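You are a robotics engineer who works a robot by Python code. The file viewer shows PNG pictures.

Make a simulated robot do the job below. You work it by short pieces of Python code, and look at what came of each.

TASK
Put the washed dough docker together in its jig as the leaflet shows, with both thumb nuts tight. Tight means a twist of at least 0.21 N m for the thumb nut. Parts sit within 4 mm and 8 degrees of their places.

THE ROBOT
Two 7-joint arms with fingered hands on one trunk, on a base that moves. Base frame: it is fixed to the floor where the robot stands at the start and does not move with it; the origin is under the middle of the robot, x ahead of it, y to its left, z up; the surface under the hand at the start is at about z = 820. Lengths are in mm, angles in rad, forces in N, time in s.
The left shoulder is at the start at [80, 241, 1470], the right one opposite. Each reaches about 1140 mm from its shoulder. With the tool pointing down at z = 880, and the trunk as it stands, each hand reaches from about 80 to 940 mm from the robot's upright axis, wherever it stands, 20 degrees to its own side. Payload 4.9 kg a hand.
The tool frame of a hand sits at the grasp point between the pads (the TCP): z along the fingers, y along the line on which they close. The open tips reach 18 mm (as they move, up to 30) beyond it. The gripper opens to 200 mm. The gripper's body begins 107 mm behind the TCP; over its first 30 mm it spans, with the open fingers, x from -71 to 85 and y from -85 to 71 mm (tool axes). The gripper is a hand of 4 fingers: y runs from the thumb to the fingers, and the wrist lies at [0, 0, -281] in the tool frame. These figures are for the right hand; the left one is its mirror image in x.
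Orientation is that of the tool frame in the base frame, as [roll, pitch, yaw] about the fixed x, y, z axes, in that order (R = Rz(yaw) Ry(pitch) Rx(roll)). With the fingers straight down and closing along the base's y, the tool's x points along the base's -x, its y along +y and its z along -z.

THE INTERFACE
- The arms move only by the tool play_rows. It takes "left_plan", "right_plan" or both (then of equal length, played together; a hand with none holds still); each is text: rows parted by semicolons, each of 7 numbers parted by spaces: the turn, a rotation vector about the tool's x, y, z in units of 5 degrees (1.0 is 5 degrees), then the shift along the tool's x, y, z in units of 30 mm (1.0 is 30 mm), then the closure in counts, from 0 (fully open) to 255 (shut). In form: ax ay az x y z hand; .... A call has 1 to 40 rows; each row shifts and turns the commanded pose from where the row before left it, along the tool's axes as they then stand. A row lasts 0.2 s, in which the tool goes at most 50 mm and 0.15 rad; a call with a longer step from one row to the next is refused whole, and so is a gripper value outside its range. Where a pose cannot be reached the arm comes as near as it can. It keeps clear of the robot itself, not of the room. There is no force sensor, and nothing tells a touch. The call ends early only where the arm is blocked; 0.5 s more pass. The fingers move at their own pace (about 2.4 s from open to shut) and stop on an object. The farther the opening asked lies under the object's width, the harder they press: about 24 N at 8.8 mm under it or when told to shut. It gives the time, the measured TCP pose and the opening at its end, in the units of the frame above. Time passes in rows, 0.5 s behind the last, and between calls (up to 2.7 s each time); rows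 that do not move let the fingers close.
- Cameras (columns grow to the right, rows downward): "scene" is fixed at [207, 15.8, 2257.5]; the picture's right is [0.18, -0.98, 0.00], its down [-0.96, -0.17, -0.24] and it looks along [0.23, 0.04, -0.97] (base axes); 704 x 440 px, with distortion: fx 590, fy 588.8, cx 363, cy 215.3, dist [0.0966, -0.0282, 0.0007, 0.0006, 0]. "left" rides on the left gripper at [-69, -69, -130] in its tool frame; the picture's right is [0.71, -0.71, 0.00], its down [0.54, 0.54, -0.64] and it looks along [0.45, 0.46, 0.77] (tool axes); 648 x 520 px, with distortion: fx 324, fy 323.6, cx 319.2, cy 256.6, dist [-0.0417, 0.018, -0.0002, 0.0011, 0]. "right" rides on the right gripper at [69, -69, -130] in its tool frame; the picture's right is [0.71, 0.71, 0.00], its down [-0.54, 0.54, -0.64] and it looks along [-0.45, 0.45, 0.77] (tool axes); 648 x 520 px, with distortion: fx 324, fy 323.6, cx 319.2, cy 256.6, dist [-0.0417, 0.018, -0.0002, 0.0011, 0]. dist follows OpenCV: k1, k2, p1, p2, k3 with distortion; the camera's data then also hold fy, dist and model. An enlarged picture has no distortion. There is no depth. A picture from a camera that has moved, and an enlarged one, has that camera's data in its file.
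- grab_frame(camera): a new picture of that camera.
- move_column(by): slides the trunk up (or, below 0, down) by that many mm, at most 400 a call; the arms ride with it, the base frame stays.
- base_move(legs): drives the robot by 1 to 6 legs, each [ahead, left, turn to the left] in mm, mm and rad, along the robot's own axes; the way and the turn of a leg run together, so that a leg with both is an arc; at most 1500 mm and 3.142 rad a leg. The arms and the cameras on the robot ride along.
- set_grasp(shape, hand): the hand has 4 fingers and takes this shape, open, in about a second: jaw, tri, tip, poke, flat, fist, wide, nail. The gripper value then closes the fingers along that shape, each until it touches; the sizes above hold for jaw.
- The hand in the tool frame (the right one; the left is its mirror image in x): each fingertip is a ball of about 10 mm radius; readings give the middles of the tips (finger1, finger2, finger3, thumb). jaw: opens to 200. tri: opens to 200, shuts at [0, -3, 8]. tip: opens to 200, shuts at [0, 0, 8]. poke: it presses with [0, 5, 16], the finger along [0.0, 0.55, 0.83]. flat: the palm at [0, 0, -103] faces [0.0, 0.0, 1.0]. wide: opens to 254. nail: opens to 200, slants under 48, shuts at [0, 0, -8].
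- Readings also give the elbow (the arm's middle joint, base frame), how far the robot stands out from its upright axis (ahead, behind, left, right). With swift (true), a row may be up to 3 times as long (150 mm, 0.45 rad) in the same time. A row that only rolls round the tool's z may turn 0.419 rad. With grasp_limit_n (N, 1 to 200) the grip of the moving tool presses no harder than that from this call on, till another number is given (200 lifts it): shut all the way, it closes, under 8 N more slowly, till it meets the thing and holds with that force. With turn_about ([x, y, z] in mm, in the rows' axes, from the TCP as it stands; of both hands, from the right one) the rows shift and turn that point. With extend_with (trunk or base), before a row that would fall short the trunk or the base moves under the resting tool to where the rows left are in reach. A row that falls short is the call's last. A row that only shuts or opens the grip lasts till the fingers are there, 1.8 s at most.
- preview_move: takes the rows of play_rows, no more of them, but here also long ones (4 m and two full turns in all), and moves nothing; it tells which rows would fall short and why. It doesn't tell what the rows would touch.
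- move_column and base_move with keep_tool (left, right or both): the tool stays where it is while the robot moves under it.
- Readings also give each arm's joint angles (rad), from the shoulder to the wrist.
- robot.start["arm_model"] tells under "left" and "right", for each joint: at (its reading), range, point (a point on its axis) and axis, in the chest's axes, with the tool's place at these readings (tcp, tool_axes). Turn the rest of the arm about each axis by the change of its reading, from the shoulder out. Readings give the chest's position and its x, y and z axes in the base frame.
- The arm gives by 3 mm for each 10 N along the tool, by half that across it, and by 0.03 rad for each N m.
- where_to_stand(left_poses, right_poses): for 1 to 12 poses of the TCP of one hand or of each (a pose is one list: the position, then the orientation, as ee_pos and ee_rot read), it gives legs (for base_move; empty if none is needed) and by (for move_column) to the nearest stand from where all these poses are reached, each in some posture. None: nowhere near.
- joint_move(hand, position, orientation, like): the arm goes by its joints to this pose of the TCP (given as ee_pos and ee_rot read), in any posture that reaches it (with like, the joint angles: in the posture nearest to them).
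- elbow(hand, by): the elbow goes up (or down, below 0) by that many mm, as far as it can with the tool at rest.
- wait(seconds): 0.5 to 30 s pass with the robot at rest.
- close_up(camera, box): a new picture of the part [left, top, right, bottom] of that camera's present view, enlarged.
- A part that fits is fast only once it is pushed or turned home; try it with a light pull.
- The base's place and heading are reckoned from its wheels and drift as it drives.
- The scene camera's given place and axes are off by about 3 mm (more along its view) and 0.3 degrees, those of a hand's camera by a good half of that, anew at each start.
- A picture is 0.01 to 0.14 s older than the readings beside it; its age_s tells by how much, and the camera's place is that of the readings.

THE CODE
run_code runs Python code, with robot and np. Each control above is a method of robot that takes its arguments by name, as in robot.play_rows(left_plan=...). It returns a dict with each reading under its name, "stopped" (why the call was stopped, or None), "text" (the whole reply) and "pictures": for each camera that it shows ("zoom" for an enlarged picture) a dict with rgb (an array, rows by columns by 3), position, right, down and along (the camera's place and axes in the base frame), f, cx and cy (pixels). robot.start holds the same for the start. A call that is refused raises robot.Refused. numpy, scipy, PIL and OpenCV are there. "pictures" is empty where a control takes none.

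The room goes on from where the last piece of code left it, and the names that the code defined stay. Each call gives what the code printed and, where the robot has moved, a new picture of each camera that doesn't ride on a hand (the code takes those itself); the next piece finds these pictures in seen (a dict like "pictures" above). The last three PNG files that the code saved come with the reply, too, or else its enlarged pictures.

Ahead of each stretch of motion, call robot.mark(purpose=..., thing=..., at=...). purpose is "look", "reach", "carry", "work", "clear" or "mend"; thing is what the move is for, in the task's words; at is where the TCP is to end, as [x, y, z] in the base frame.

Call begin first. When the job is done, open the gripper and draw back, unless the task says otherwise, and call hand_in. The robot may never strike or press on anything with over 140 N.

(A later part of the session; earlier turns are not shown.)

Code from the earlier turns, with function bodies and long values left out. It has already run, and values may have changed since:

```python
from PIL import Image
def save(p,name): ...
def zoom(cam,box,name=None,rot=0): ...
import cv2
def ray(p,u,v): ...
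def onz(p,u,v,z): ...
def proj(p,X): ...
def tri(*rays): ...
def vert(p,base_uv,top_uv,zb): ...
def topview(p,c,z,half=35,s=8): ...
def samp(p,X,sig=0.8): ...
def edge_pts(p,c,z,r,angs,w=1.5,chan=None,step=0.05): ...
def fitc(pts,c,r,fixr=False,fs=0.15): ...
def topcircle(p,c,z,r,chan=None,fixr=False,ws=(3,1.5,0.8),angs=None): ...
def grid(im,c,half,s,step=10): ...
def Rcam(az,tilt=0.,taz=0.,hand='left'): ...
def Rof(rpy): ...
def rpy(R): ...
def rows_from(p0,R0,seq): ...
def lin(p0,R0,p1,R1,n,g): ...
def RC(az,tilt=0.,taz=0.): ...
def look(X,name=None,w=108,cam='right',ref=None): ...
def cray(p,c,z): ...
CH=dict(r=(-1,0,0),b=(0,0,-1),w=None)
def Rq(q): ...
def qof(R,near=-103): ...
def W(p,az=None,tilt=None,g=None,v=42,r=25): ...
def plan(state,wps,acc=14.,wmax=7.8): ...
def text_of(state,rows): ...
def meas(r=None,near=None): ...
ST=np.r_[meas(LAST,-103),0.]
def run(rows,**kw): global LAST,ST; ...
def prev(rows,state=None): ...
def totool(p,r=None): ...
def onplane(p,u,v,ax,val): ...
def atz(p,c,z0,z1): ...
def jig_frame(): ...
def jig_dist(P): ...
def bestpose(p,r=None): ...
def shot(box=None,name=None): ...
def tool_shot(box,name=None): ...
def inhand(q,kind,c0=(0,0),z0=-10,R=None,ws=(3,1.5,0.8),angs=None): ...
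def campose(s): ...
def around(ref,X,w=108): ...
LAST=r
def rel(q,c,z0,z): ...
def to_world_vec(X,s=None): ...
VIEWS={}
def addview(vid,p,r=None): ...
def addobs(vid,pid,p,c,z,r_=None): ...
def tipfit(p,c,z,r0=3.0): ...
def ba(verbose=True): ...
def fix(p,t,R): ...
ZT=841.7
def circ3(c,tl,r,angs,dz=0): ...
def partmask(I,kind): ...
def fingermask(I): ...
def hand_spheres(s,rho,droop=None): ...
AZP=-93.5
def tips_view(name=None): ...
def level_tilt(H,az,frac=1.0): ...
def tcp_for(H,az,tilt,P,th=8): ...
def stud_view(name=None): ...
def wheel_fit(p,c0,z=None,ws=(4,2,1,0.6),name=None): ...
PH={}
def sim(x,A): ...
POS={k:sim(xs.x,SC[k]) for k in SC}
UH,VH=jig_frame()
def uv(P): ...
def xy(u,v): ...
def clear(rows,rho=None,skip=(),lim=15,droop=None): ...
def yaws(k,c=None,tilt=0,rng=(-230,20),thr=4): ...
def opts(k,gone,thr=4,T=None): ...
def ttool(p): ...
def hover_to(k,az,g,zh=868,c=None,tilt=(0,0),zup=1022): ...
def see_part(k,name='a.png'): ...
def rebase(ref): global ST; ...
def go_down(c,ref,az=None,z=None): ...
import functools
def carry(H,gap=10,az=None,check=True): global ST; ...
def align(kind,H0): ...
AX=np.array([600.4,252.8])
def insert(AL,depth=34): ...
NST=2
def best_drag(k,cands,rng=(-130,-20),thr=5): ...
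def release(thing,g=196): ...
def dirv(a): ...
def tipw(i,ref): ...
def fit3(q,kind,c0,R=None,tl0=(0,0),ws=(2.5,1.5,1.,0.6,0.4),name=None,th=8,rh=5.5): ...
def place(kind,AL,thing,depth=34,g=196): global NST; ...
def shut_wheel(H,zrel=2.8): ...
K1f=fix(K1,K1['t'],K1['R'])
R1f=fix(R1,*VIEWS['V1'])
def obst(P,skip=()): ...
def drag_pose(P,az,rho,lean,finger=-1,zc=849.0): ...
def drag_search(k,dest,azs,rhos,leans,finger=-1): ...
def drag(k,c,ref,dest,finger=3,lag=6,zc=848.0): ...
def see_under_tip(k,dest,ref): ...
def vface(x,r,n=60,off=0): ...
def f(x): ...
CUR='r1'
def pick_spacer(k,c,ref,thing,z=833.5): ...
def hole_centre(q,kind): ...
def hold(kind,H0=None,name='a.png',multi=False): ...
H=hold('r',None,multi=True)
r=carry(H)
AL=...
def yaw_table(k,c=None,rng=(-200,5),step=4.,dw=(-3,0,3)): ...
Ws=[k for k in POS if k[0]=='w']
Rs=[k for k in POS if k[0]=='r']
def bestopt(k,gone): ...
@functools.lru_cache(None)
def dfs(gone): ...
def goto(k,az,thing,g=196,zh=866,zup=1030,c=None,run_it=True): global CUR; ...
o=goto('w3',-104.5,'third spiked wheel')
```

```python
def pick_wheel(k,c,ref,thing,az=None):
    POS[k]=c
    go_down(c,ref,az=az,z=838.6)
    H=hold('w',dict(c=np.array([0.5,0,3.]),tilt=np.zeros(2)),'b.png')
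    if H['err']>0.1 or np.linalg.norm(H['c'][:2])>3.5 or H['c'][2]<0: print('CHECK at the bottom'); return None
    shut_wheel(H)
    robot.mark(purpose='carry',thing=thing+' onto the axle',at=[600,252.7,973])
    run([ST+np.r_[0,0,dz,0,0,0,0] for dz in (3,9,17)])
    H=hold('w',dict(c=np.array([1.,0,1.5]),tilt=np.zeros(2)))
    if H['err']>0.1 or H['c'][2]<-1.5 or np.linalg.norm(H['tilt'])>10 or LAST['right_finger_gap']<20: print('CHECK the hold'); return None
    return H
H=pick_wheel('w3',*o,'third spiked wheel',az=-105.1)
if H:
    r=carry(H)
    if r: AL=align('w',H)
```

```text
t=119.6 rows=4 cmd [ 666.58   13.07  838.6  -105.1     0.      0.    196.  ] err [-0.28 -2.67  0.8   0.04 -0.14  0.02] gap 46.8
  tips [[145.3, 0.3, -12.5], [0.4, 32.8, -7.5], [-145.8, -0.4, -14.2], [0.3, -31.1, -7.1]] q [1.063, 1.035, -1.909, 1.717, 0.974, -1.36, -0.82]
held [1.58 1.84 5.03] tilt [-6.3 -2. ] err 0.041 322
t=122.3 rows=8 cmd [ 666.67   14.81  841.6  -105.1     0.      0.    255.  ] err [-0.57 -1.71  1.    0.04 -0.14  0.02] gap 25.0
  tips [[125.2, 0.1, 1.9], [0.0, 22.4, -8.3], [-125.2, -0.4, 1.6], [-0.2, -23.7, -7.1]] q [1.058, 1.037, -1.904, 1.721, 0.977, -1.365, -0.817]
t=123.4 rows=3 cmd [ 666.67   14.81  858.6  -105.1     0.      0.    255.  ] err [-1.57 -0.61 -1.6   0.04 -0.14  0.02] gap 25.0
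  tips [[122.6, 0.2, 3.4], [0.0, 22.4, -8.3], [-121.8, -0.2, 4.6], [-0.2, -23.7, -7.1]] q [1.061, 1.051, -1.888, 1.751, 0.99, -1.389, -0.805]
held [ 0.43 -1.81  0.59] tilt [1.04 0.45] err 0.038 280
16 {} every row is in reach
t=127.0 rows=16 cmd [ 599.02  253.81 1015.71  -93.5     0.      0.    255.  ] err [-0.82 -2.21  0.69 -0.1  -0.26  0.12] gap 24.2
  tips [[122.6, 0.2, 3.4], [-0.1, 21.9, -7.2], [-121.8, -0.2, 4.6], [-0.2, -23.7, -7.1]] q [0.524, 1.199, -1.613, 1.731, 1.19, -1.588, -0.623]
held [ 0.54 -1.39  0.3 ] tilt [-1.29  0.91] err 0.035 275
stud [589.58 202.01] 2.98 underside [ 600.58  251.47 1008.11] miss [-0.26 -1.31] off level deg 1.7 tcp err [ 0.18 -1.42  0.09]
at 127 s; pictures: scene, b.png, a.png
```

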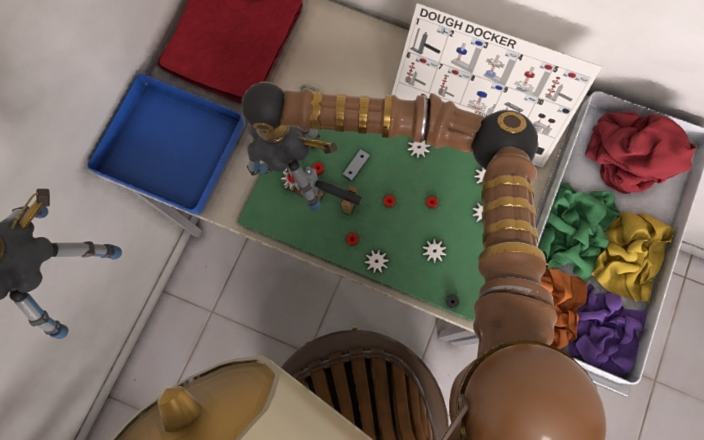

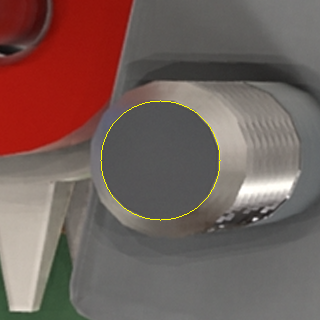

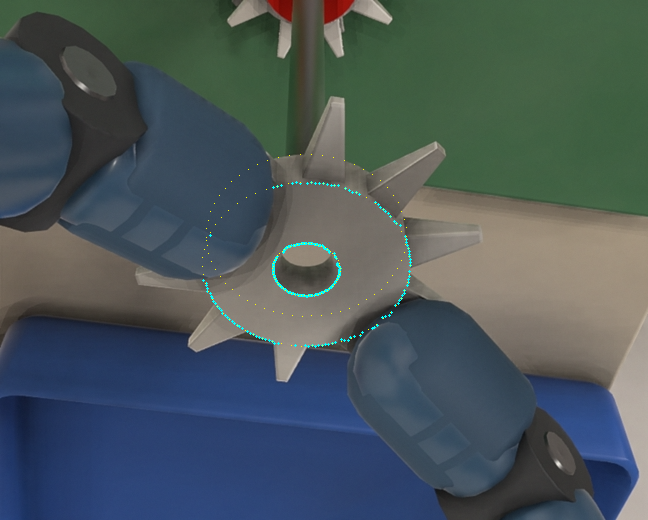

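```python
ok=place('w',AL,'third spiked wheel')
def shut_wheel(H,zrel=2.7):
    s1=ST.copy(); d=to_world_vec([H['c'][0]-0.6,H['c'][1],0])
    if np.linalg.norm(d[:2])>0.7: s1[:2]+=d[:2]*0.85
    s2=s1.copy(); s2[2]+=np.clip(H['c'][2]-zrel,-3.5,0.5); s2[6]=255
    s15=s2.copy(); s15[6]=ST[6]
    rows=[0.5*(s1+s15)+np.r_[0,0,0.2,0,0,0,0]]+[s2+np.r_[0,0,dz,0,0,0,0] for dz in (0,0.1,0.3,0.6,0.9,1.0,1.0)]
    return run(rows,grasp_limit_n=5)
def pick_wheel(k,c,ref,thing,az=None):
    POS[k]=c
    go_down(c,ref,az=az,z=840.3)
    H=hold('w',dict(c=np.array([0.5,0,1.]),tilt=np.zeros(2)),'b.png')
    if H['err']>0.1 or np.linalg.norm(H['c'][:2])>4 or H['c'][2]<-1.5 or np.linalg.norm(H['tilt'])>2.5: print('CHECK at the bottom'); return None
    shut_wheel(H)
    robot.mark(purpose='carry',thing=thing+' onto the axle',at=[600,252.7,973])
    run([ST+np.r_[0,0,dz,0,0,0,0] for dz in (3,9,17)])
    H=hold('w',dict(c=np.array([1.,0,1.5]),tilt=np.zeros(2)))
    if H['err']>0.1 or H['c'][2]<-1.5 or np.linalg.norm(H['tilt'])>10 or LAST['right_finger_gap']<20: print('CHECK the hold'); return None
    return H
print(NST)
for o in best_drag('r2',[(u,v) for u in (39,45,50,58) for v in (94,100,106,112)],rng=(-130,0))[:8]: print('r2',o)
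for o in drag_search('r2',xy(45,114),(-75,-70,-65,-60,-55,-50,-45),(50,54),(0,),finger=1)[:8]: print(o)
```

```text
{}
t=128.6 rows=6 cmd [599.28 255.11 971.9  -93.5    0.     0.   255.  ] err [ 1.22 -2.11  0.9  -0.1  -0.26  0.12] gap 24.3
  tips [[122.6, 0.2, 3.4], [-0.1, 21.9, -7.2], [-121.8, -0.2, 4.6], [-0.2, -23.7, -7.1]] q [0.518, 1.148, -1.651, 1.681, 1.136, -1.541, -0.649]
held [ 0.53 -1.46  0.3 ] tilt [-1.    1.14] err 0.041 234
t=130.1 rows=1 cmd [599.28 255.11 971.9  -93.5    0.     0.   196.  ] err [ 0.82 -0.41  0.9  -0.1  -0.35  0.05] gap 48.1
  tips [[146.5, -0.6, -11.9], [-0.3, 33.6, -7.6], [-143.1, -0.4, -11.2], [0.1, -33.1, -7.8]] q [0.52, 1.148, -1.651, 1.682, 1.136, -1.541, -0.649]
6
r2 (42.0, (50, 94), (-25.0, 6.5, 'n1'))
r2 (47.0, (45, 100), (-30.0, 9.3, 'n1'))
r2 (48.0, (50, 100), (-30.0, 9.8, 'handle'))
r2 (50.0, (58, 100), (-30.0, 9.8, 'handle'))
r2 (52.0, (39, 106), (-35.0, 8.7, 'pl'))
r2 (53.0, (45, 106), (-35.0, 10.6, 'pl'))
r2 (53.0, (50, 106), (-40.0, 10.5, 'post'))
r2 (56.0, (58, 106), (-45.0, 9.3, 'handle'))
(4.3, -70, 54, 0, 'stack')
(3.8, -65, 54, 0, 'post')
(3.4, -75, 54, 0, 'stack')
(3.2, -45, 54, 0, 'post')
(3.0, -60, 54, 0, 'post')
(2.8, -50, 54, 0, 'post')
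(2.6, -55, 54, 0, 'post')
(2.3, -70, 50, 0, 'stack')
at 130 s; pictures: scene, a.png, c.png
```

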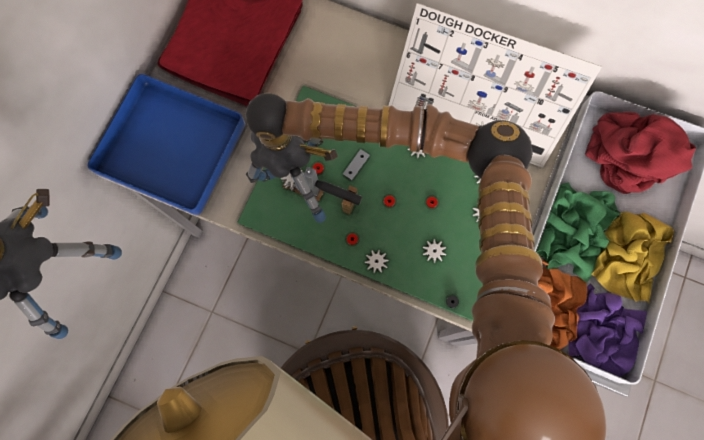

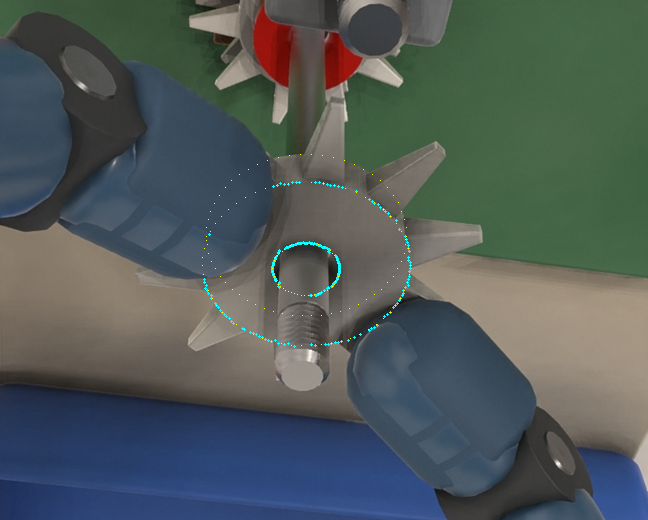

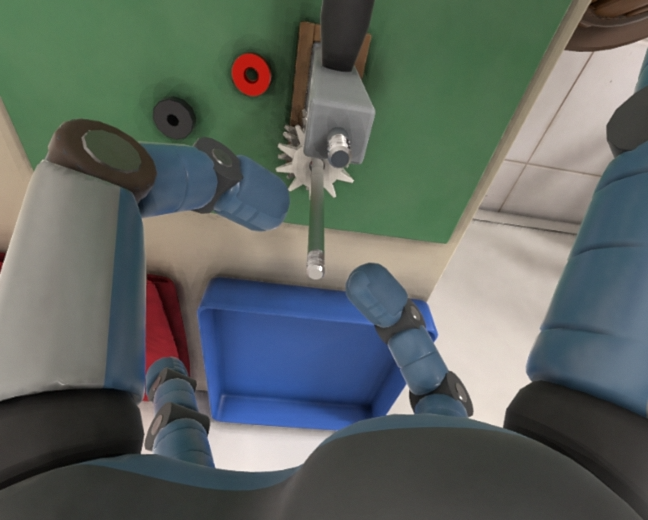

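```python
CUR='r2'; azd,RHO=-62,54
e=dirv(azd+45)  # from finger 2 toward the hand's middle
sp=drag_pose(POS['r2']+5*e,azd,RHO,0,finger=1); sp[6]=140; print(sp,clear(sp,RHO,skip=('r2',)))
robot.mark(purpose='reach',thing='red spacer behind the post',at=sp[:3].tolist())
rows=plan(ST,[W(np.r_[ST[:2],1036],v=28,r=16),W(np.r_[sp[:2]+10*e,1036],az=azd,tilt=(0,0),g=150,v=32,r=35),W(np.r_[sp[:2]+6*e,930],g=140,v=28),W(sp[:3]+[0,0,16],v=16)],acc=9)
print(len(rows),clear(rows,lim=12),prev(rows))
r=run(rows)
c,ref=see_part('r2'); save(ref,'b.png'); print('finger2',tipw(1,ref))
```

```text
[700.81 185.93 857.   -62.    -0.    -0.   140.  ] {'post': (8.0, 'f2', 0), 'stack': (9.8, 'f2', 0)}
15 {'post': (7.8, 'f2', 14)} every row is in reach
t=133.6 rows=15 cmd [700.81 185.93 873.   -62.     0.     0.   140.  ] err [ 0.19 -0.83 -1.3  -0.2  -0.12 -0.08] gap 89.5
  tips [[145.5, 0.3, -13.8], [-0.2, 54.7, 7.4], [-143.1, -0.4, -11.2], [0.3, -53.9, 7.8]] q [0.609, 1.122, -1.763, 1.422, 1.138, -1.332, -1.473]
r2 [646.6  202.74] 13.52 0.008 was [644.39 203.18]
tcp [701.93 184.91 871.57] offset [-55.33  17.83]
finger2 [649.75 201.26 864.05]
at 134 s; pictures: scene, a.png, b.png
```

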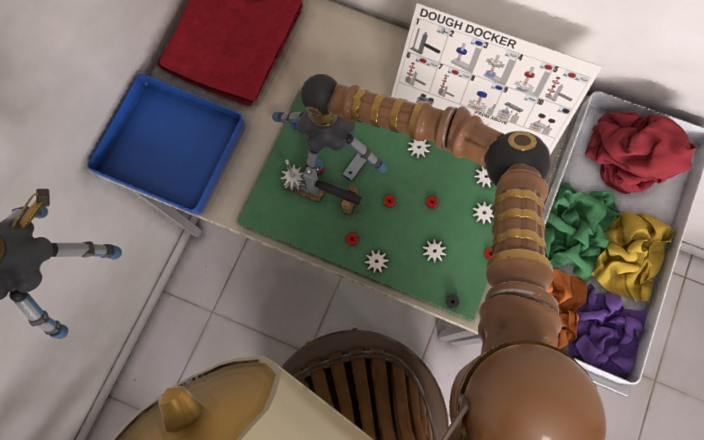

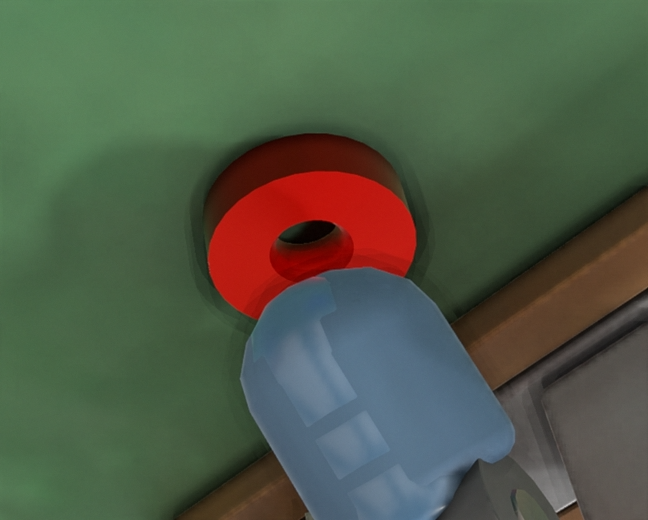

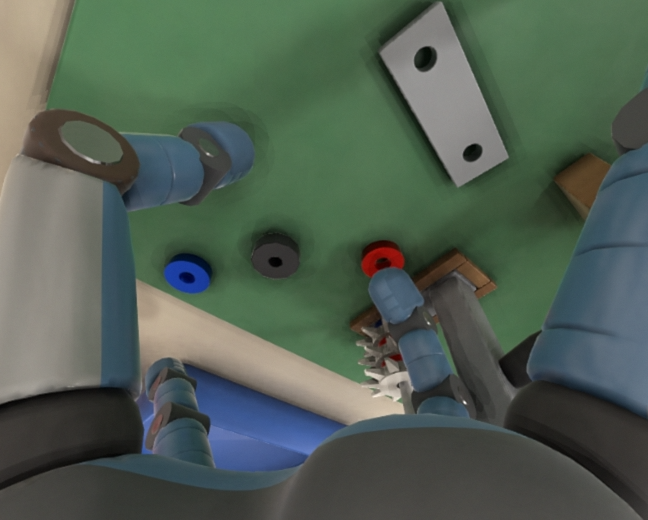

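```python
pr=shot(around(ref,np.r_[c,ZT],w=130))
def keep_obs(vid,pid,p,c,r_=None,z=None):
    VIEWS[vid]=(p['t'],p['R']); addobs(vid,pid,p,c,ZT if z is None else z,r_)
keep_obs('D2','r2',pr,c,13.52)
for k in ('b1',):
    pp=shot(around(ref,np.r_[POS[k],ZT],w=130)); c_,r_,e_=topcircle(pp,POS[k],ZT,15,CH['b'],ws=(4,2,1,.6)); print(k,c_,r_,POS[k]); keep_obs('D2',k,pp,c_,r_)
rebase(ref); tp=tipw(1,ref); p1=ST[:3]+np.r_[c+3*e,848.0]-tp
robot.mark(purpose='work',thing='slide the red spacer clear of the post',at=(p1+np.r_[58*e,0]).tolist())
r1_=plan(ST,[W(p1+[0,0,7],v=8,r=3),W(p1,v=4)]); r2_=plan(r1_[-1],[W(p1+np.r_[20*e,0],v=6)],acc=6)
r=run(np.vstack([r1_,r2_]))
ref=shot(name='b.png'); tp=tipw(1,ref); print('tip',tp,ref['t']-ST[:3])
p=shot(around(ref,np.r_[tp[:2]-8*e,ZT],w=130),'a.png')
c2,_,e_=topcircle(p,tp[:2]-8*e,ZT,13.5,CH['r'],ws=(7,4,2,1,.6),fixr=True,angs=np.radians(np.linspace(-130,10,60))); print(c2,e_,uv(c2),'lag',tp[:2]-c2)
```

```text
b1 [755.66 274.35] 15.01510051721365 [753.34 274.66]
t=135.5 rows=7 cmd [720.78 179.66 855.52 -62.     0.     0.   140.  ] err [-0.58  0.74  1.48 -0.09 -0.09  0.03] gap 90.0
  tips [[145.5, 0.3, -13.8], [-0.2, 54.7, 7.4], [-143.1, -0.4, -11.2], [0.3, -53.9, 7.8]] q [0.593, 1.108, -1.752, 1.344, 1.141, -1.307, -1.534]
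tip [668.19 196.75 849.54] [-0.38  0.81  1.47]
[661.27 200.26] 0.13453828267638102 (np.float64(38.18394628766106), np.float64(70.7705357921776)) lag [ 6.91 -3.51]
at 135 s; pictures: scene, b.png, a.png
```

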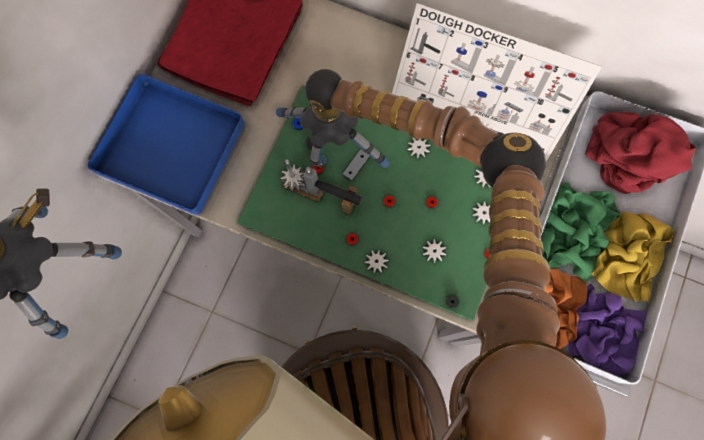

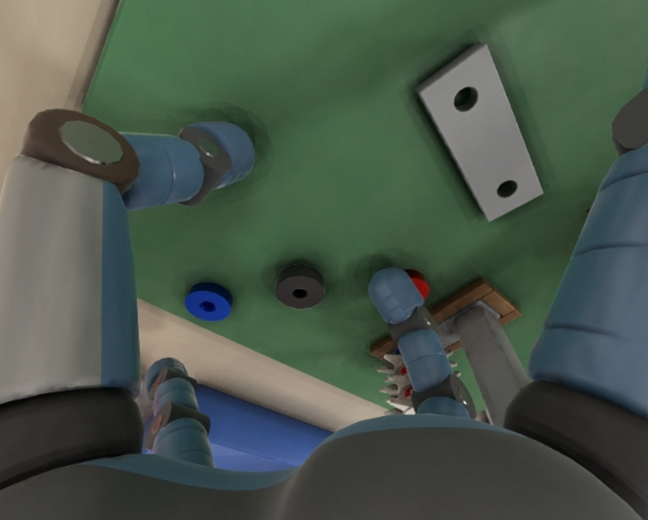

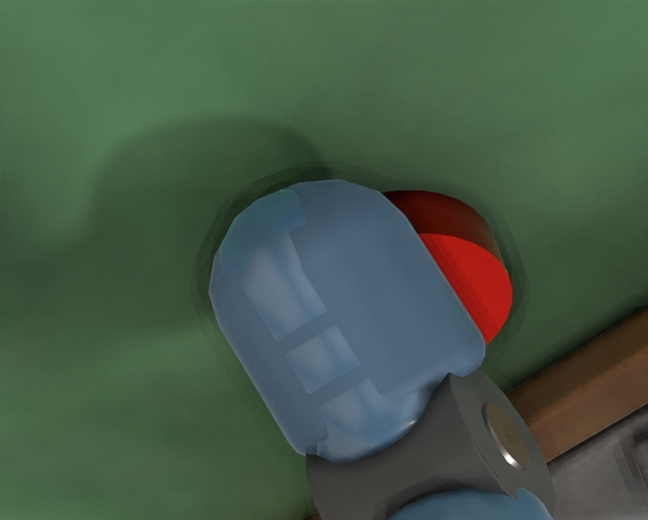

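```python
c2,_,e_=topcircle(p,c,ZT,13.5,CH['r'],ws=(3,2,1,.6),fixr=True,angs=np.radians(np.linspace(-170,-80,60))); print('spacer',c2,e_)
p1=ST[:3]+np.r_[c2+3*e-tp[:2],847.4-tp[2]]
robot.mark(purpose='mend',thing='red spacer behind the post, missed by the finger',at=p1.tolist())
r=run(plan(ST,[W(ST[:3]+np.r_[-4*e,5],v=8,r=4),W(p1+[0,0,7],v=8,r=3),W(p1,v=3)],acc=6))
ref=shot(); tp=tipw(1,ref); print('tip',tp,ref['t']-ST[:3])
p=shot(around(ref,np.r_[c2,ZT],w=130),'a.png')
c3,_,e_=topcircle(p,c2,ZT,13.5,CH['r'],ws=(3,2,1,.6),fixr=True,angs=np.radians(np.linspace(-170,-40,60))); print(c3,e_,'lag',tp[:2]-c3)
```

```text
spacer [646.04 201.82] 0.001393738660202537
t=137.0 rows=5 cmd [701.51 183.87 853.38 -62.     0.     0.   140.  ] err [ 0.49  2.03  4.92 -0.26  0.4  -0.18] gap 90.7
  tips [[145.5, 0.3, -13.8], [0.6, 53.9, 7.4], [-143.1, -0.4, -11.2], [0.3, -53.9, 7.8]] q [0.599, 1.105, -1.766, 1.382, 1.141, -1.309, -1.497]
tip [650.17 201.45 850.95] [0.37 2.14 4.52]
[647.19 202.83] 0.04856208312329269 lag [ 2.98 -1.38]
at 137 s; pictures: scene, a.png
```

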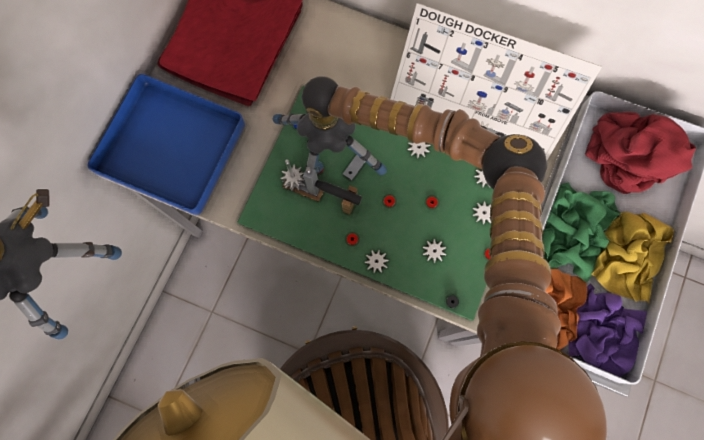

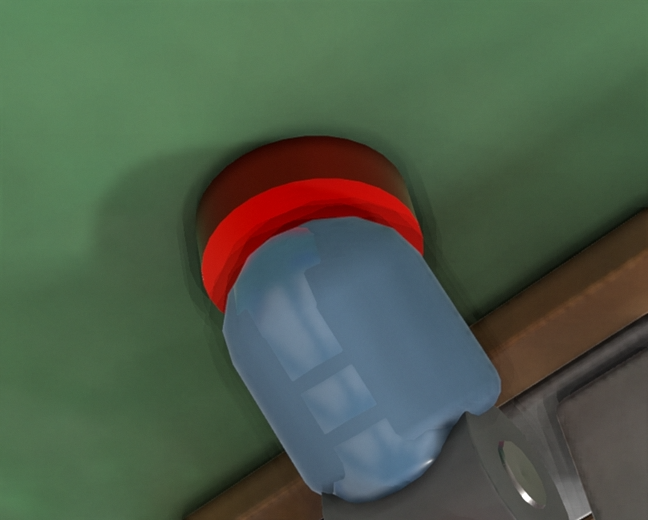

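```python
p0_=ST[:3].copy()
robot.mark(purpose='work',thing='slide the red spacer clear of the post',at=(p0_+np.r_[58*e,0]).tolist())
r=run(plan(ST,[W(p0_+np.r_[18*e,0.3],v=5)],acc=5))
ref=shot(name='b.png'); tp=tipw(1,ref); print('tip',tp,ref['t']-ST[:3])
p=shot(around(ref,np.r_[tp[:2]-8*e,ZT],w=130),'a.png')
c2,_,e_=topcircle(p,tp[:2]-9*e,ZT,13.5,CH['r'],ws=(7,4,2,1,.6),fixr=True,angs=np.radians(np.linspace(-170,-60,60))); print(c2,e_,uv(c2),'lag',tp[:2]-c2)
```

```text
t=138.3 rows=4 cmd [718.72 178.6  853.68 -62.     0.     0.   140.  ] err [-0.62  1.9   0.62 -0.14  0.3   0.09] gap 86.8
  tips [[145.5, 0.3, -13.8], [0.0, 52.0, 7.3], [-143.1, -0.4, -11.2], [0.3, -53.9, 7.8]] q [0.595, 1.107, -1.758, 1.344, 1.145, -1.302, -1.531]
tip [668.4  195.47 846.68] [-0.59  1.56  0.12]
[664.86 197.8 ] 0.0998405567606735 (np.float64(39.80389709658164), np.float64(74.80248445654018)) lag [ 3.54 -2.34]
at 138 s; pictures: scene, b.png, a.png
```

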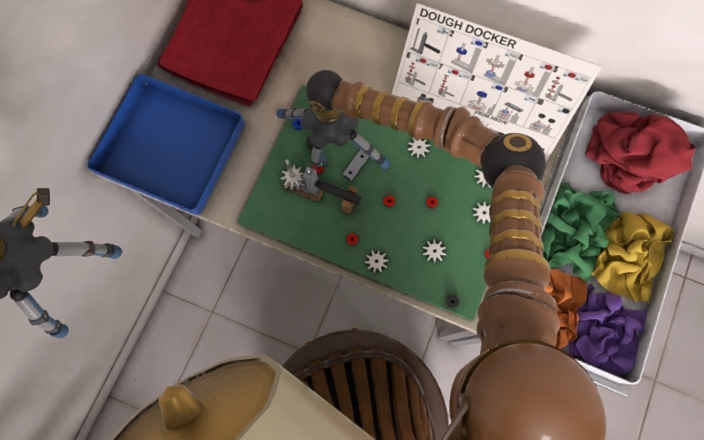

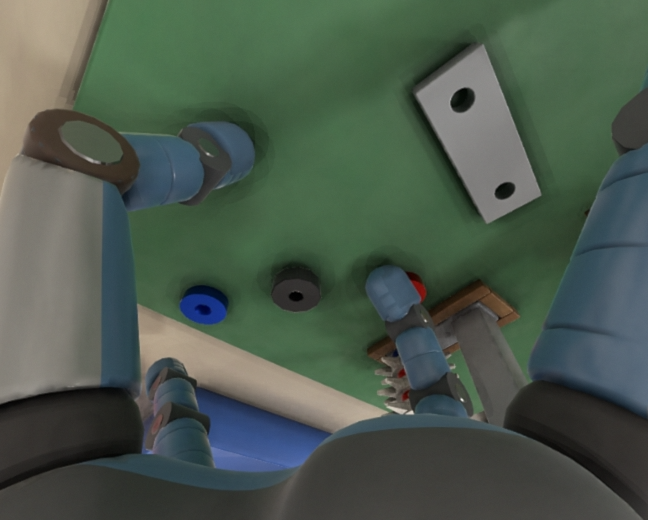

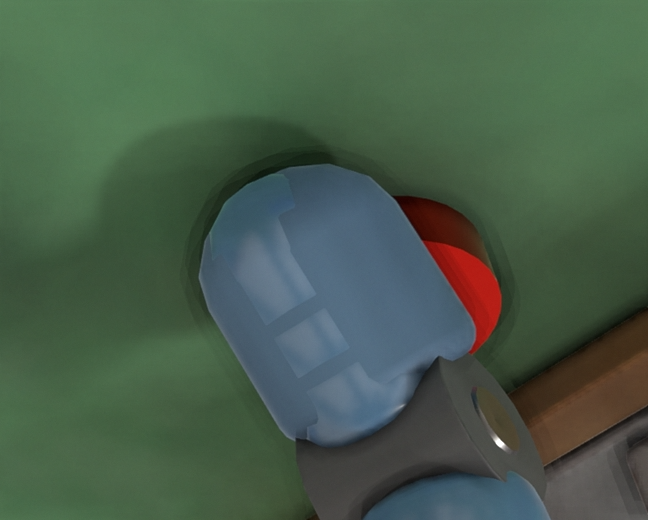

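```python
c2,_,e_=topcircle(p,(646.3,202.3),ZT,13.5,CH['r'],ws=(3,2,1,.6),fixr=True,angs=np.radians(np.linspace(-170,-100,60))); print('spacer',c2,e_,uv(c2))
# jig rim from the earlier views
for nm,pp in (('K1',K1f),('R1',R1f)):
    pass
def jigview(pp,z,half=50,s=8,c=(35,25)):
    n=int(2*half*s); g=(np.arange(n)-(n-1)/2)/s
    U=c[0]+g[None,:]+0*g[:,None]; V=c[1]-g[:,None]+0*g[None,:]
    X=np.concatenate([AX+U[...,None]*UH+V[...,None]*VH,np.full((n,n,1),z)],-1); w=proj(pp,X).astype(np.float32)
    im=cv2.remap(np.asarray(pp['rgb']).astype(np.uint8),w[...,0],w[...,1],cv2.INTER_CUBIC)
    for v in range(0,70,10):
        r_=int((c[1]-v)*s+(n-1)/2); cv2.line(im,(0,r_),(n,r_),(255,255,0),1); cv2.putText(im,str(v),(2,r_-2),0,0.4,(255,255,0),1)
    return im
Image.fromarray(np.hstack([jigview(K1f,842),jigview(ref,842)])).save('a.png')
```

```text
spacer [646.66 202.14] 0.0018924365752974737 (np.float64(39.49398261249955), np.float64(56.092676174723636))
at 138 s; pictures: a.png
```

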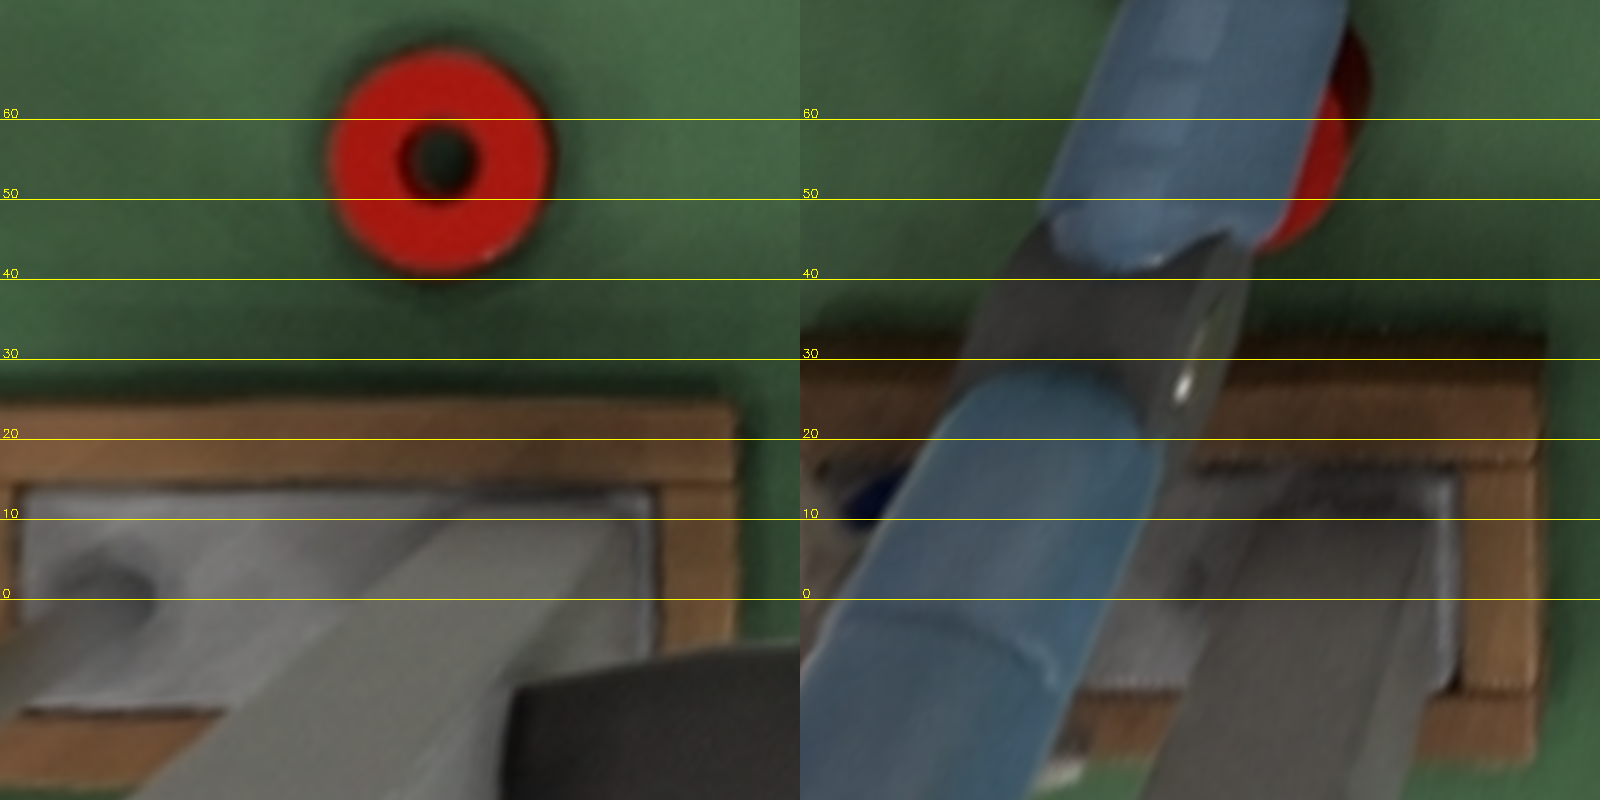

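```python
def pose_for_tip(P3,az,rho,leanx,finger=1,zt=8):
    tl=dirv(az+45+180)*leanx*finger; R=Rq((az,*tl))
    return np.r_[np.array(P3)-R@[0,finger*rho,zt],az,tl,255*(1-(rho-10)/100)]
ep=np.sin(np.radians(24))*UH+np.cos(np.radians(24))*VH
C2=np.array([645.8,202.5]); POS['r2']=C2
sp=pose_for_tip(np.r_[C2-24*ep,844.7],-75,106,2); print(sp,uv(C2-24*ep),clear(sp,106,lim=14),clear(sp+np.r_[52*ep,0,0,0,0,0],106,skip=('r2',),lim=14))
rebase(ref)
robot.mark(purpose='mend',thing='red spacer behind the post, to be drawn out from behind',at=sp[:3].tolist())
top=sp[:3]+np.r_[5*ep,34]
rows=plan(ST,[W(ST[:3]+np.r_[4*e,28],v=10,r=10),W(top,az=-75,tilt=sp[4:6],v=5,r=5),W(sp[:3]+np.r_[1*ep,13],v=5)],acc=8)
rows[2:,6]=sp[6]; print(len(rows),clear(rows[2:],106,lim=10))
r=run(rows)
ref=shot(name='b.png'); tp=tipw(1,ref); print('tip',tp,uv(tp),ref['t']-ST[:3])
p=shot(around(ref,np.r_[C2,ZT],w=130),'a.png')
c2,r_,e_=topcircle(p,C2,ZT,13.5,CH['r'],ws=(3,2,1,.6)); print('spacer',c2,r_,e_)
```

```text
[718.   163.93 856.39 -75.    -1.73   1.    10.2 ] (np.float64(29.56696230460863), np.float64(33.25196891478521)) {'jig': (1.3, 'f2', 0), 'stack': (4.5, 'f2', 0), 'r2': (0.9, 'f2', 0)} {}
12 {'post': (7.0, 'f2', 0), 'jig': (8.5, 'f2', 9), 'stack': (5.5, 'f2', 9), 'r2': (8.6, 'f2', 9)}
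t=141.0 rows=12 cmd [718.8  163.34 869.39 -75.    -1.73   1.    10.2 ] err [ 1.    0.56  2.21  0.13 -0.25 -0.13] gap 192.1
  tips [[145.5, 0.3, -13.8], [-0.4, 106.0, 7.8], [-143.1, -0.4, -11.2], [-0.5, -105.7, 8.2]] q [0.644, 1.11, -1.752, 1.426, 1.089, -1.349, -1.278]
tip [627.77 217.17 859.6 ] (np.float64(28.893297495698853), np.float64(34.409557596157825)) [0.39 0.91 2.01]
spacer [645.66 203.35] 13.570725477760458 0.000691830899281598
at 141 s; pictures: scene, b.png, a.png
```

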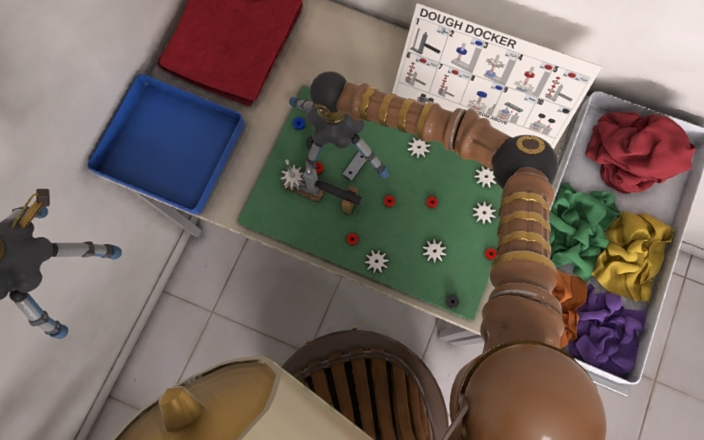

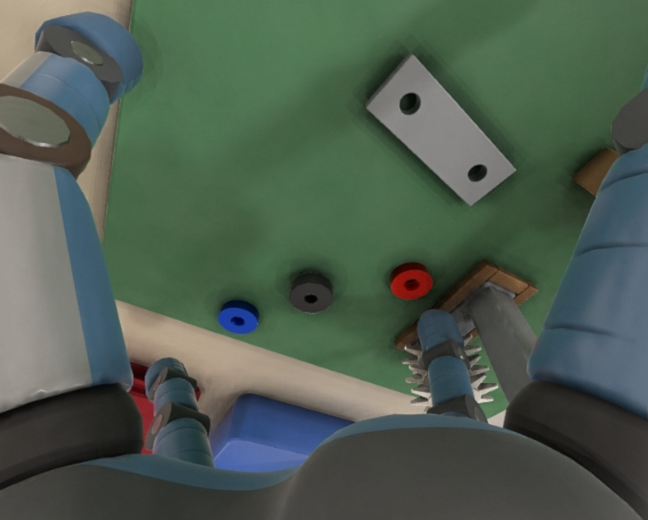

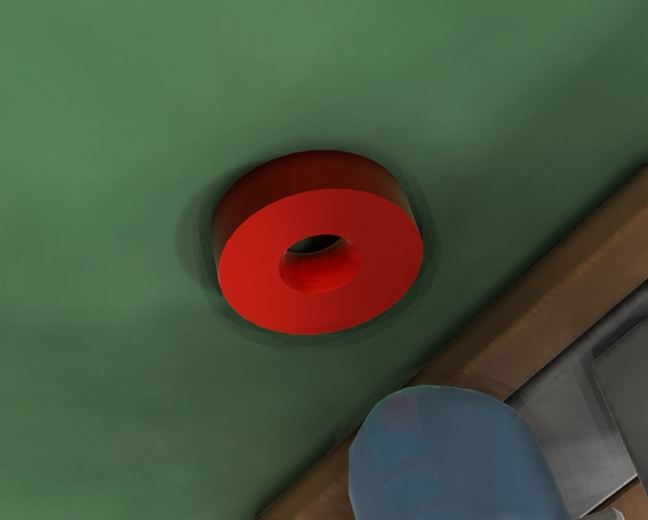

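```python
p1=ST[:3]+np.r_[c2-23.8*ep,844.6]-tp
robot.mark(purpose='work',thing='slide the red spacer clear of the post',at=(p1+np.r_[54*ep,0]).tolist())
r1_=plan(ST,[W(p1+[0,0,7],v=6,r=3),W(p1,v=4)]); r2_=plan(r1_[-1],[W(p1+np.r_[19*ep,0],v=6)],acc=6)
r=run(np.vstack([r1_,r2_]))
def push_state(guess):
    ref=shot(name='b.png'); tp=tipw(1,ref)
    p=shot(around(ref,np.r_[guess,ZT],w=150),'a.png')
    c2,r_,e_=topcircle(p,guess,ZT,13.5,CH['r'],ws=(7,4,2,1,.6),fixr=True,angs=np.radians(np.linspace(-150,60,90))); d=c2-tp[:2]
    print('tip',tp,'spacer',c2,round(e_,3),np.round(uv(c2),1),'dist',round(np.linalg.norm(d),1),'angle from v toward u',round(np.degrees(np.arctan2(d@UH,d@VH)),1)); return ref,tp,c2
ref,tp,c2=push_state(c2+17*ep)
```

```text
t=142.9 rows=8 cmd [732.82 152.37 854.39 -75.    -1.73   1.    10.2 ] err [-1.22  0.33  0.51  0.13 -0.12 -0.13] gap 192.4
  tips [[145.5, 0.3, -13.8], [-0.4, 106.0, 7.8], [-143.1, -0.4, -11.2], [-0.5, -105.7, 8.2]] q [0.651, 1.101, -1.766, 1.381, 1.091, -1.314, -1.318]
tip [640.59 205.83 844.  ] spacer [660.34 195.  ] 0.002 [43.5 71. ] dist 22.5 angle from v toward u 16.3
at 143 s; pictures: scene, b.png, a.png
```

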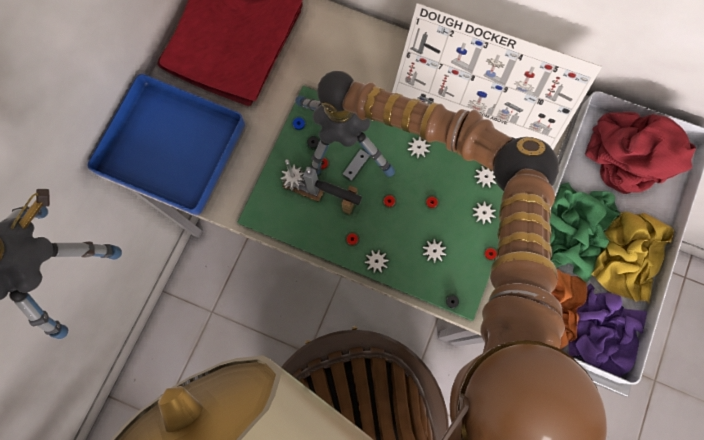

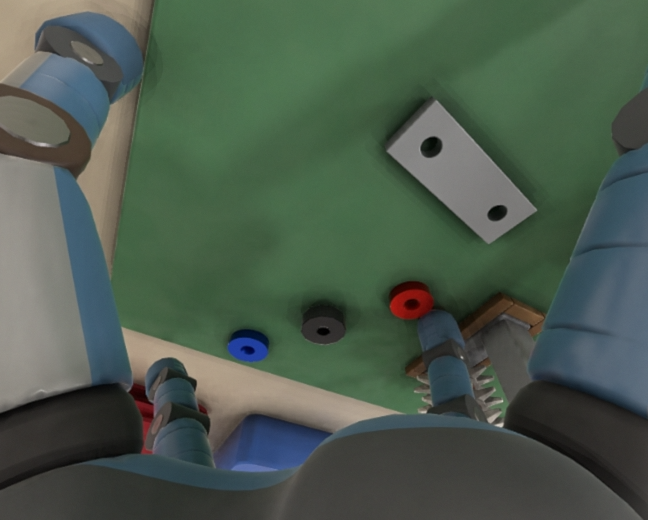

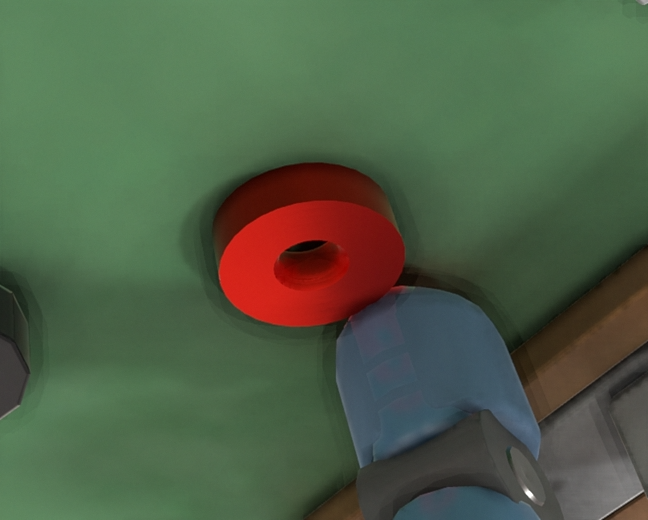

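```python
for step in (18,17):
    d=c2-tp[:2]; a=np.degrees(np.arctan2(d@UH,d@VH)); goal=xy(52,106)-c2; ag=np.degrees(np.arctan2(goal@UH,goal@VH))
    a2=a+np.clip(0.6*(a-ag),-8,8); ed=np.sin(np.radians(a2))*UH+np.cos(np.radians(a2))*VH
    if np.linalg.norm(d)>25 or abs(a-ag)>25: print('off line'); break
    run(plan(ST,[W(ST[:3]+np.r_[step*ed,0],v=7)],acc=7))
    ref,tp,c2=push_state(c2+step*ed)
POS['r2']=c2
print(opts('r2',set(),4,yaw_table('r2',rng=(-130,0),step=3.)))
```

```text
t=143.8 rows=3 cmd [748.36 143.28 854.39 -75.    -1.73   1.    10.2 ] err [-1.56  1.22  1.61  0.25 -0.12 -0.14] gap 192.4
  tips [[145.5, 0.3, -13.8], [-0.4, 106.0, 7.8], [-143.1, -0.4, -11.2], [-0.5, -105.7, 8.2]] q [0.653, 1.107, -1.756, 1.346, 1.103, -1.307, -1.358]
tip [656.16 197.45 844.37] spacer [675.05 185.43] 0.047 [49.7 87.4] dist 22.4 angle from v toward u 20.0
t=144.8 rows=3 cmd [761.34 132.3  854.39 -75.    -1.73   1.    10.2 ] err [-1.54 -1.3   0.71  0.13 -0.12 -0.13] gap 192.4
  tips [[145.5, 0.3, -13.8], [-0.4, 106.0, 7.8], [-143.1, -0.4, -11.2], [-0.5, -105.7, 8.2]] q [0.668, 1.108, -1.752, 1.325, 1.108, -1.302, -1.395]
tip [669.27 184.6  843.64] spacer [690.15 175.46] 0.003 [ 56.2 104.3] dist 22.8 angle from v toward u 11.2
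[(-49.0, 4.6, 'post'), (-46.0, 6.6, 'post'), (-43.0, 8.3, 'handle'), (-40.0, 9.3, 'handle'), (-37.0, 10.5, 'handle'), (-34.0, 11.9, 'handle'), (-31.0, 13.3, 'pl'), (-28.0, 10.8, 'pl'), (-25.0, 8.4, 'pl'), (-22.0, 6.1, 'pl')]
at 145 s; pictures: scene, b.png, a.png
```

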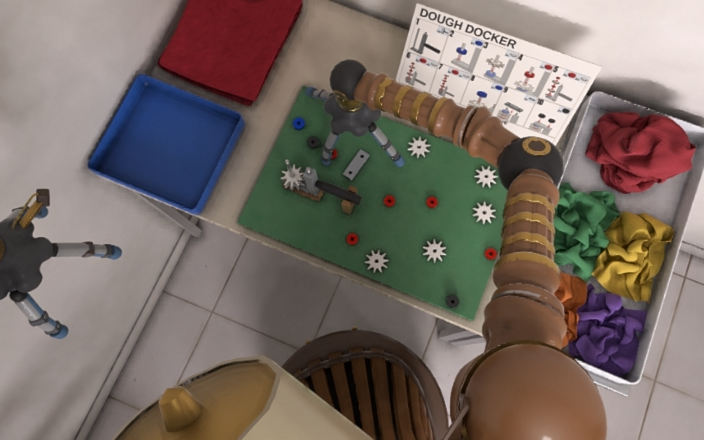

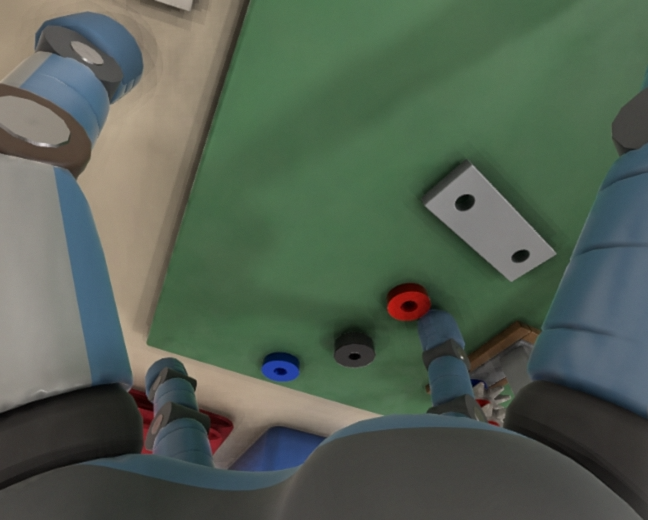

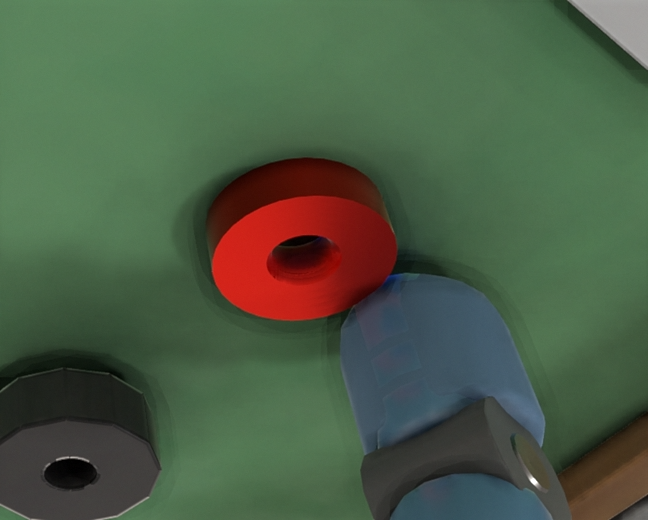

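```python
rebase(ref); CUR='r2'
robot.mark(purpose='reach',thing='third red spacer',at=np.r_[POS['r2'],834].tolist())
rows=plan(ST,[W(ST[:3]+np.r_[-4*ep,28],v=9,r=10),W(np.r_[POS['r2'],882],az=-35,tilt=(0,0),v=8,r=6),W(np.r_[POS['r2'],864],v=7)],acc=8)
rows[1:,6]=201
rho=np.maximum(106-5.6*np.maximum(np.arange(len(rows))-2,0),31)
worst={}
for s,rh in zip(rows[2:],rho[2:]):
    for k,v in clear(s,rh,lim=12).items(): worst[k]=min(worst.get(k,99),v[0])
print(len(rows),worst,prev(rows))
r=run(rows)
c,ref=see_part('r2'); save(ref,'b.png')
```

```text
16 {'handle': 7.2} every row is in reach
t=148.5 rows=16 cmd [690.15 175.46 864.   -35.     0.     0.   201.  ] err [ 0.15  1.24 -0.3  -0.1  -0.34  0.06] gap 41.4
  tips [[146.3, 0.1, -13.2], [0.0, 30.5, -8.2], [-142.9, -0.2, -9.2], [-0.1, -31.0, -7.5]] q [0.623, 1.154, -1.834, 1.457, 1.161, -1.281, -1.904]
r2 [691.27 175.84] 13.5 0.002 was [690.15 175.46]
tcp [690.16 176.58 863.77] offset [ 1.11 -0.74]
at 148 s; pictures: scene, a.png, b.png
```

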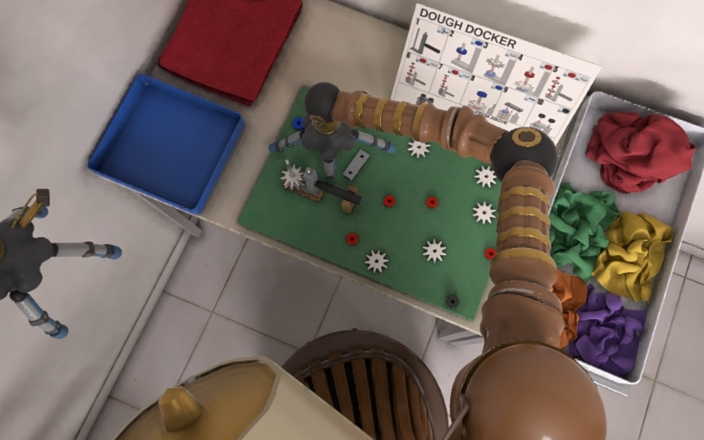

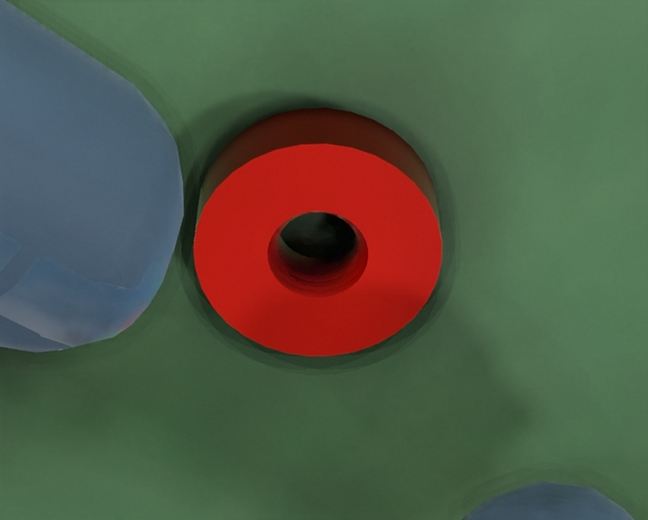

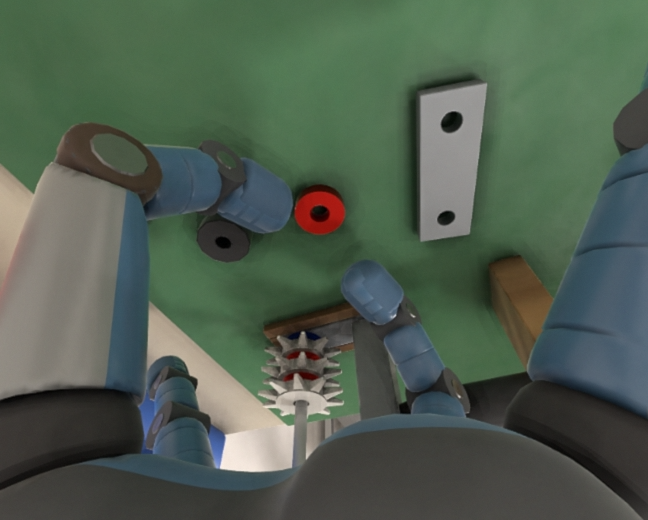

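```python
ps=shot([240,300,375,430],'c.png')
im=np.ascontiguousarray(ps['rgb']).astype(np.uint8)
for i,R_ in enumerate((15,17,13.5,17,13.5,17)):
    for u,v in proj(ps,circ3(np.r_[AX+[1.5,0],ZT+8*(i+1)],(0,0),R_,np.radians(np.linspace(-100,40,30)))): cv2.circle(im,(int(u),int(v)),1,(255,255,0),-1)
Image.fromarray(im).save('d.png')
H=pick_spacer('r2',c,ref,'third red spacer')
if H:
    r=carry(H)
    if r: AL=align('r',H)
Image.fromarray(im).save('d.png')
```

```text
t=149.9 rows=5 cmd [691.27 175.84 833.5  -35.     0.     0.   201.  ] err [ 0.43 -0.64  0.5  -0.1  -0.34  0.06] gap 41.5
  tips [[146.3, 0.1, -13.2], [0.0, 30.5, -8.2], [-146.6, 0.1, -13.8], [-0.1, -31.0, -7.5]] q [0.606, 1.129, -1.857, 1.4, 1.152, -1.237, -1.925]
held [0.73 1.41 7.11] tilt [ 0.07 -0.48] err 0.039 247
t=151.5 rows=4 cmd [691.27 175.84 832.61 -35.     0.     0.   255.  ] err [ 0.53 -0.24  1.09 -0.1  -0.32 -0.06] gap 24.3
  tips [[136.7, 0.5, -5.1], [-0.2, 21.2, -10.2], [-137.0, -0.1, -6.0], [0.6, -20.8, -7.6]] q [0.606, 1.127, -1.857, 1.398, 1.152, -1.236, -1.927]
t=152.5 rows=3 cmd [691.27 175.84 851.61 -35.     0.     0.   255.  ] err [ 2.03 -0.54  0.49 -0.1  -0.34  0.06] gap 24.1
  tips [[122.6, 0.1, 2.9], [0.3, 21.2, -8.4], [-122.3, 0.1, 4.6], [0.7, -21.0, -9.9]] q [0.618, 1.147, -1.843, 1.435, 1.159, -1.264, -1.913]
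held [ 0.58 -0.24  8.26] tilt [-0.07 -0.12] err 0.035 270
14 {} every row is in reach
t=155.8 rows=14 cmd [ 599.79  252.59 1008.04  -93.5     0.      0.    255.  ] err [-2.29 -0.39 -0.34 -0.1  -0.17  0.2 ] gap 24.0
  tips [[122.6, 0.1, 2.9], [0.3, 21.2, -8.4], [-121.0, 0.1, 4.2], [0.7, -21.0, -9.9]] q [0.525, 1.196, -1.63, 1.73, 1.183, -1.573, -0.62]
held [ 0.88 -0.05  7.77] tilt [ 0.4  -0.31] err 0.02 286
stud [590.24 202.06] 2.97 underside [ 598.32  252.56 1006.92] miss [-3.18 -0.26] off level deg 0.4 tcp err [-2.16 -0.65 -0.88]
at 156 s; pictures: scene, b.png, a.png, d.png
```

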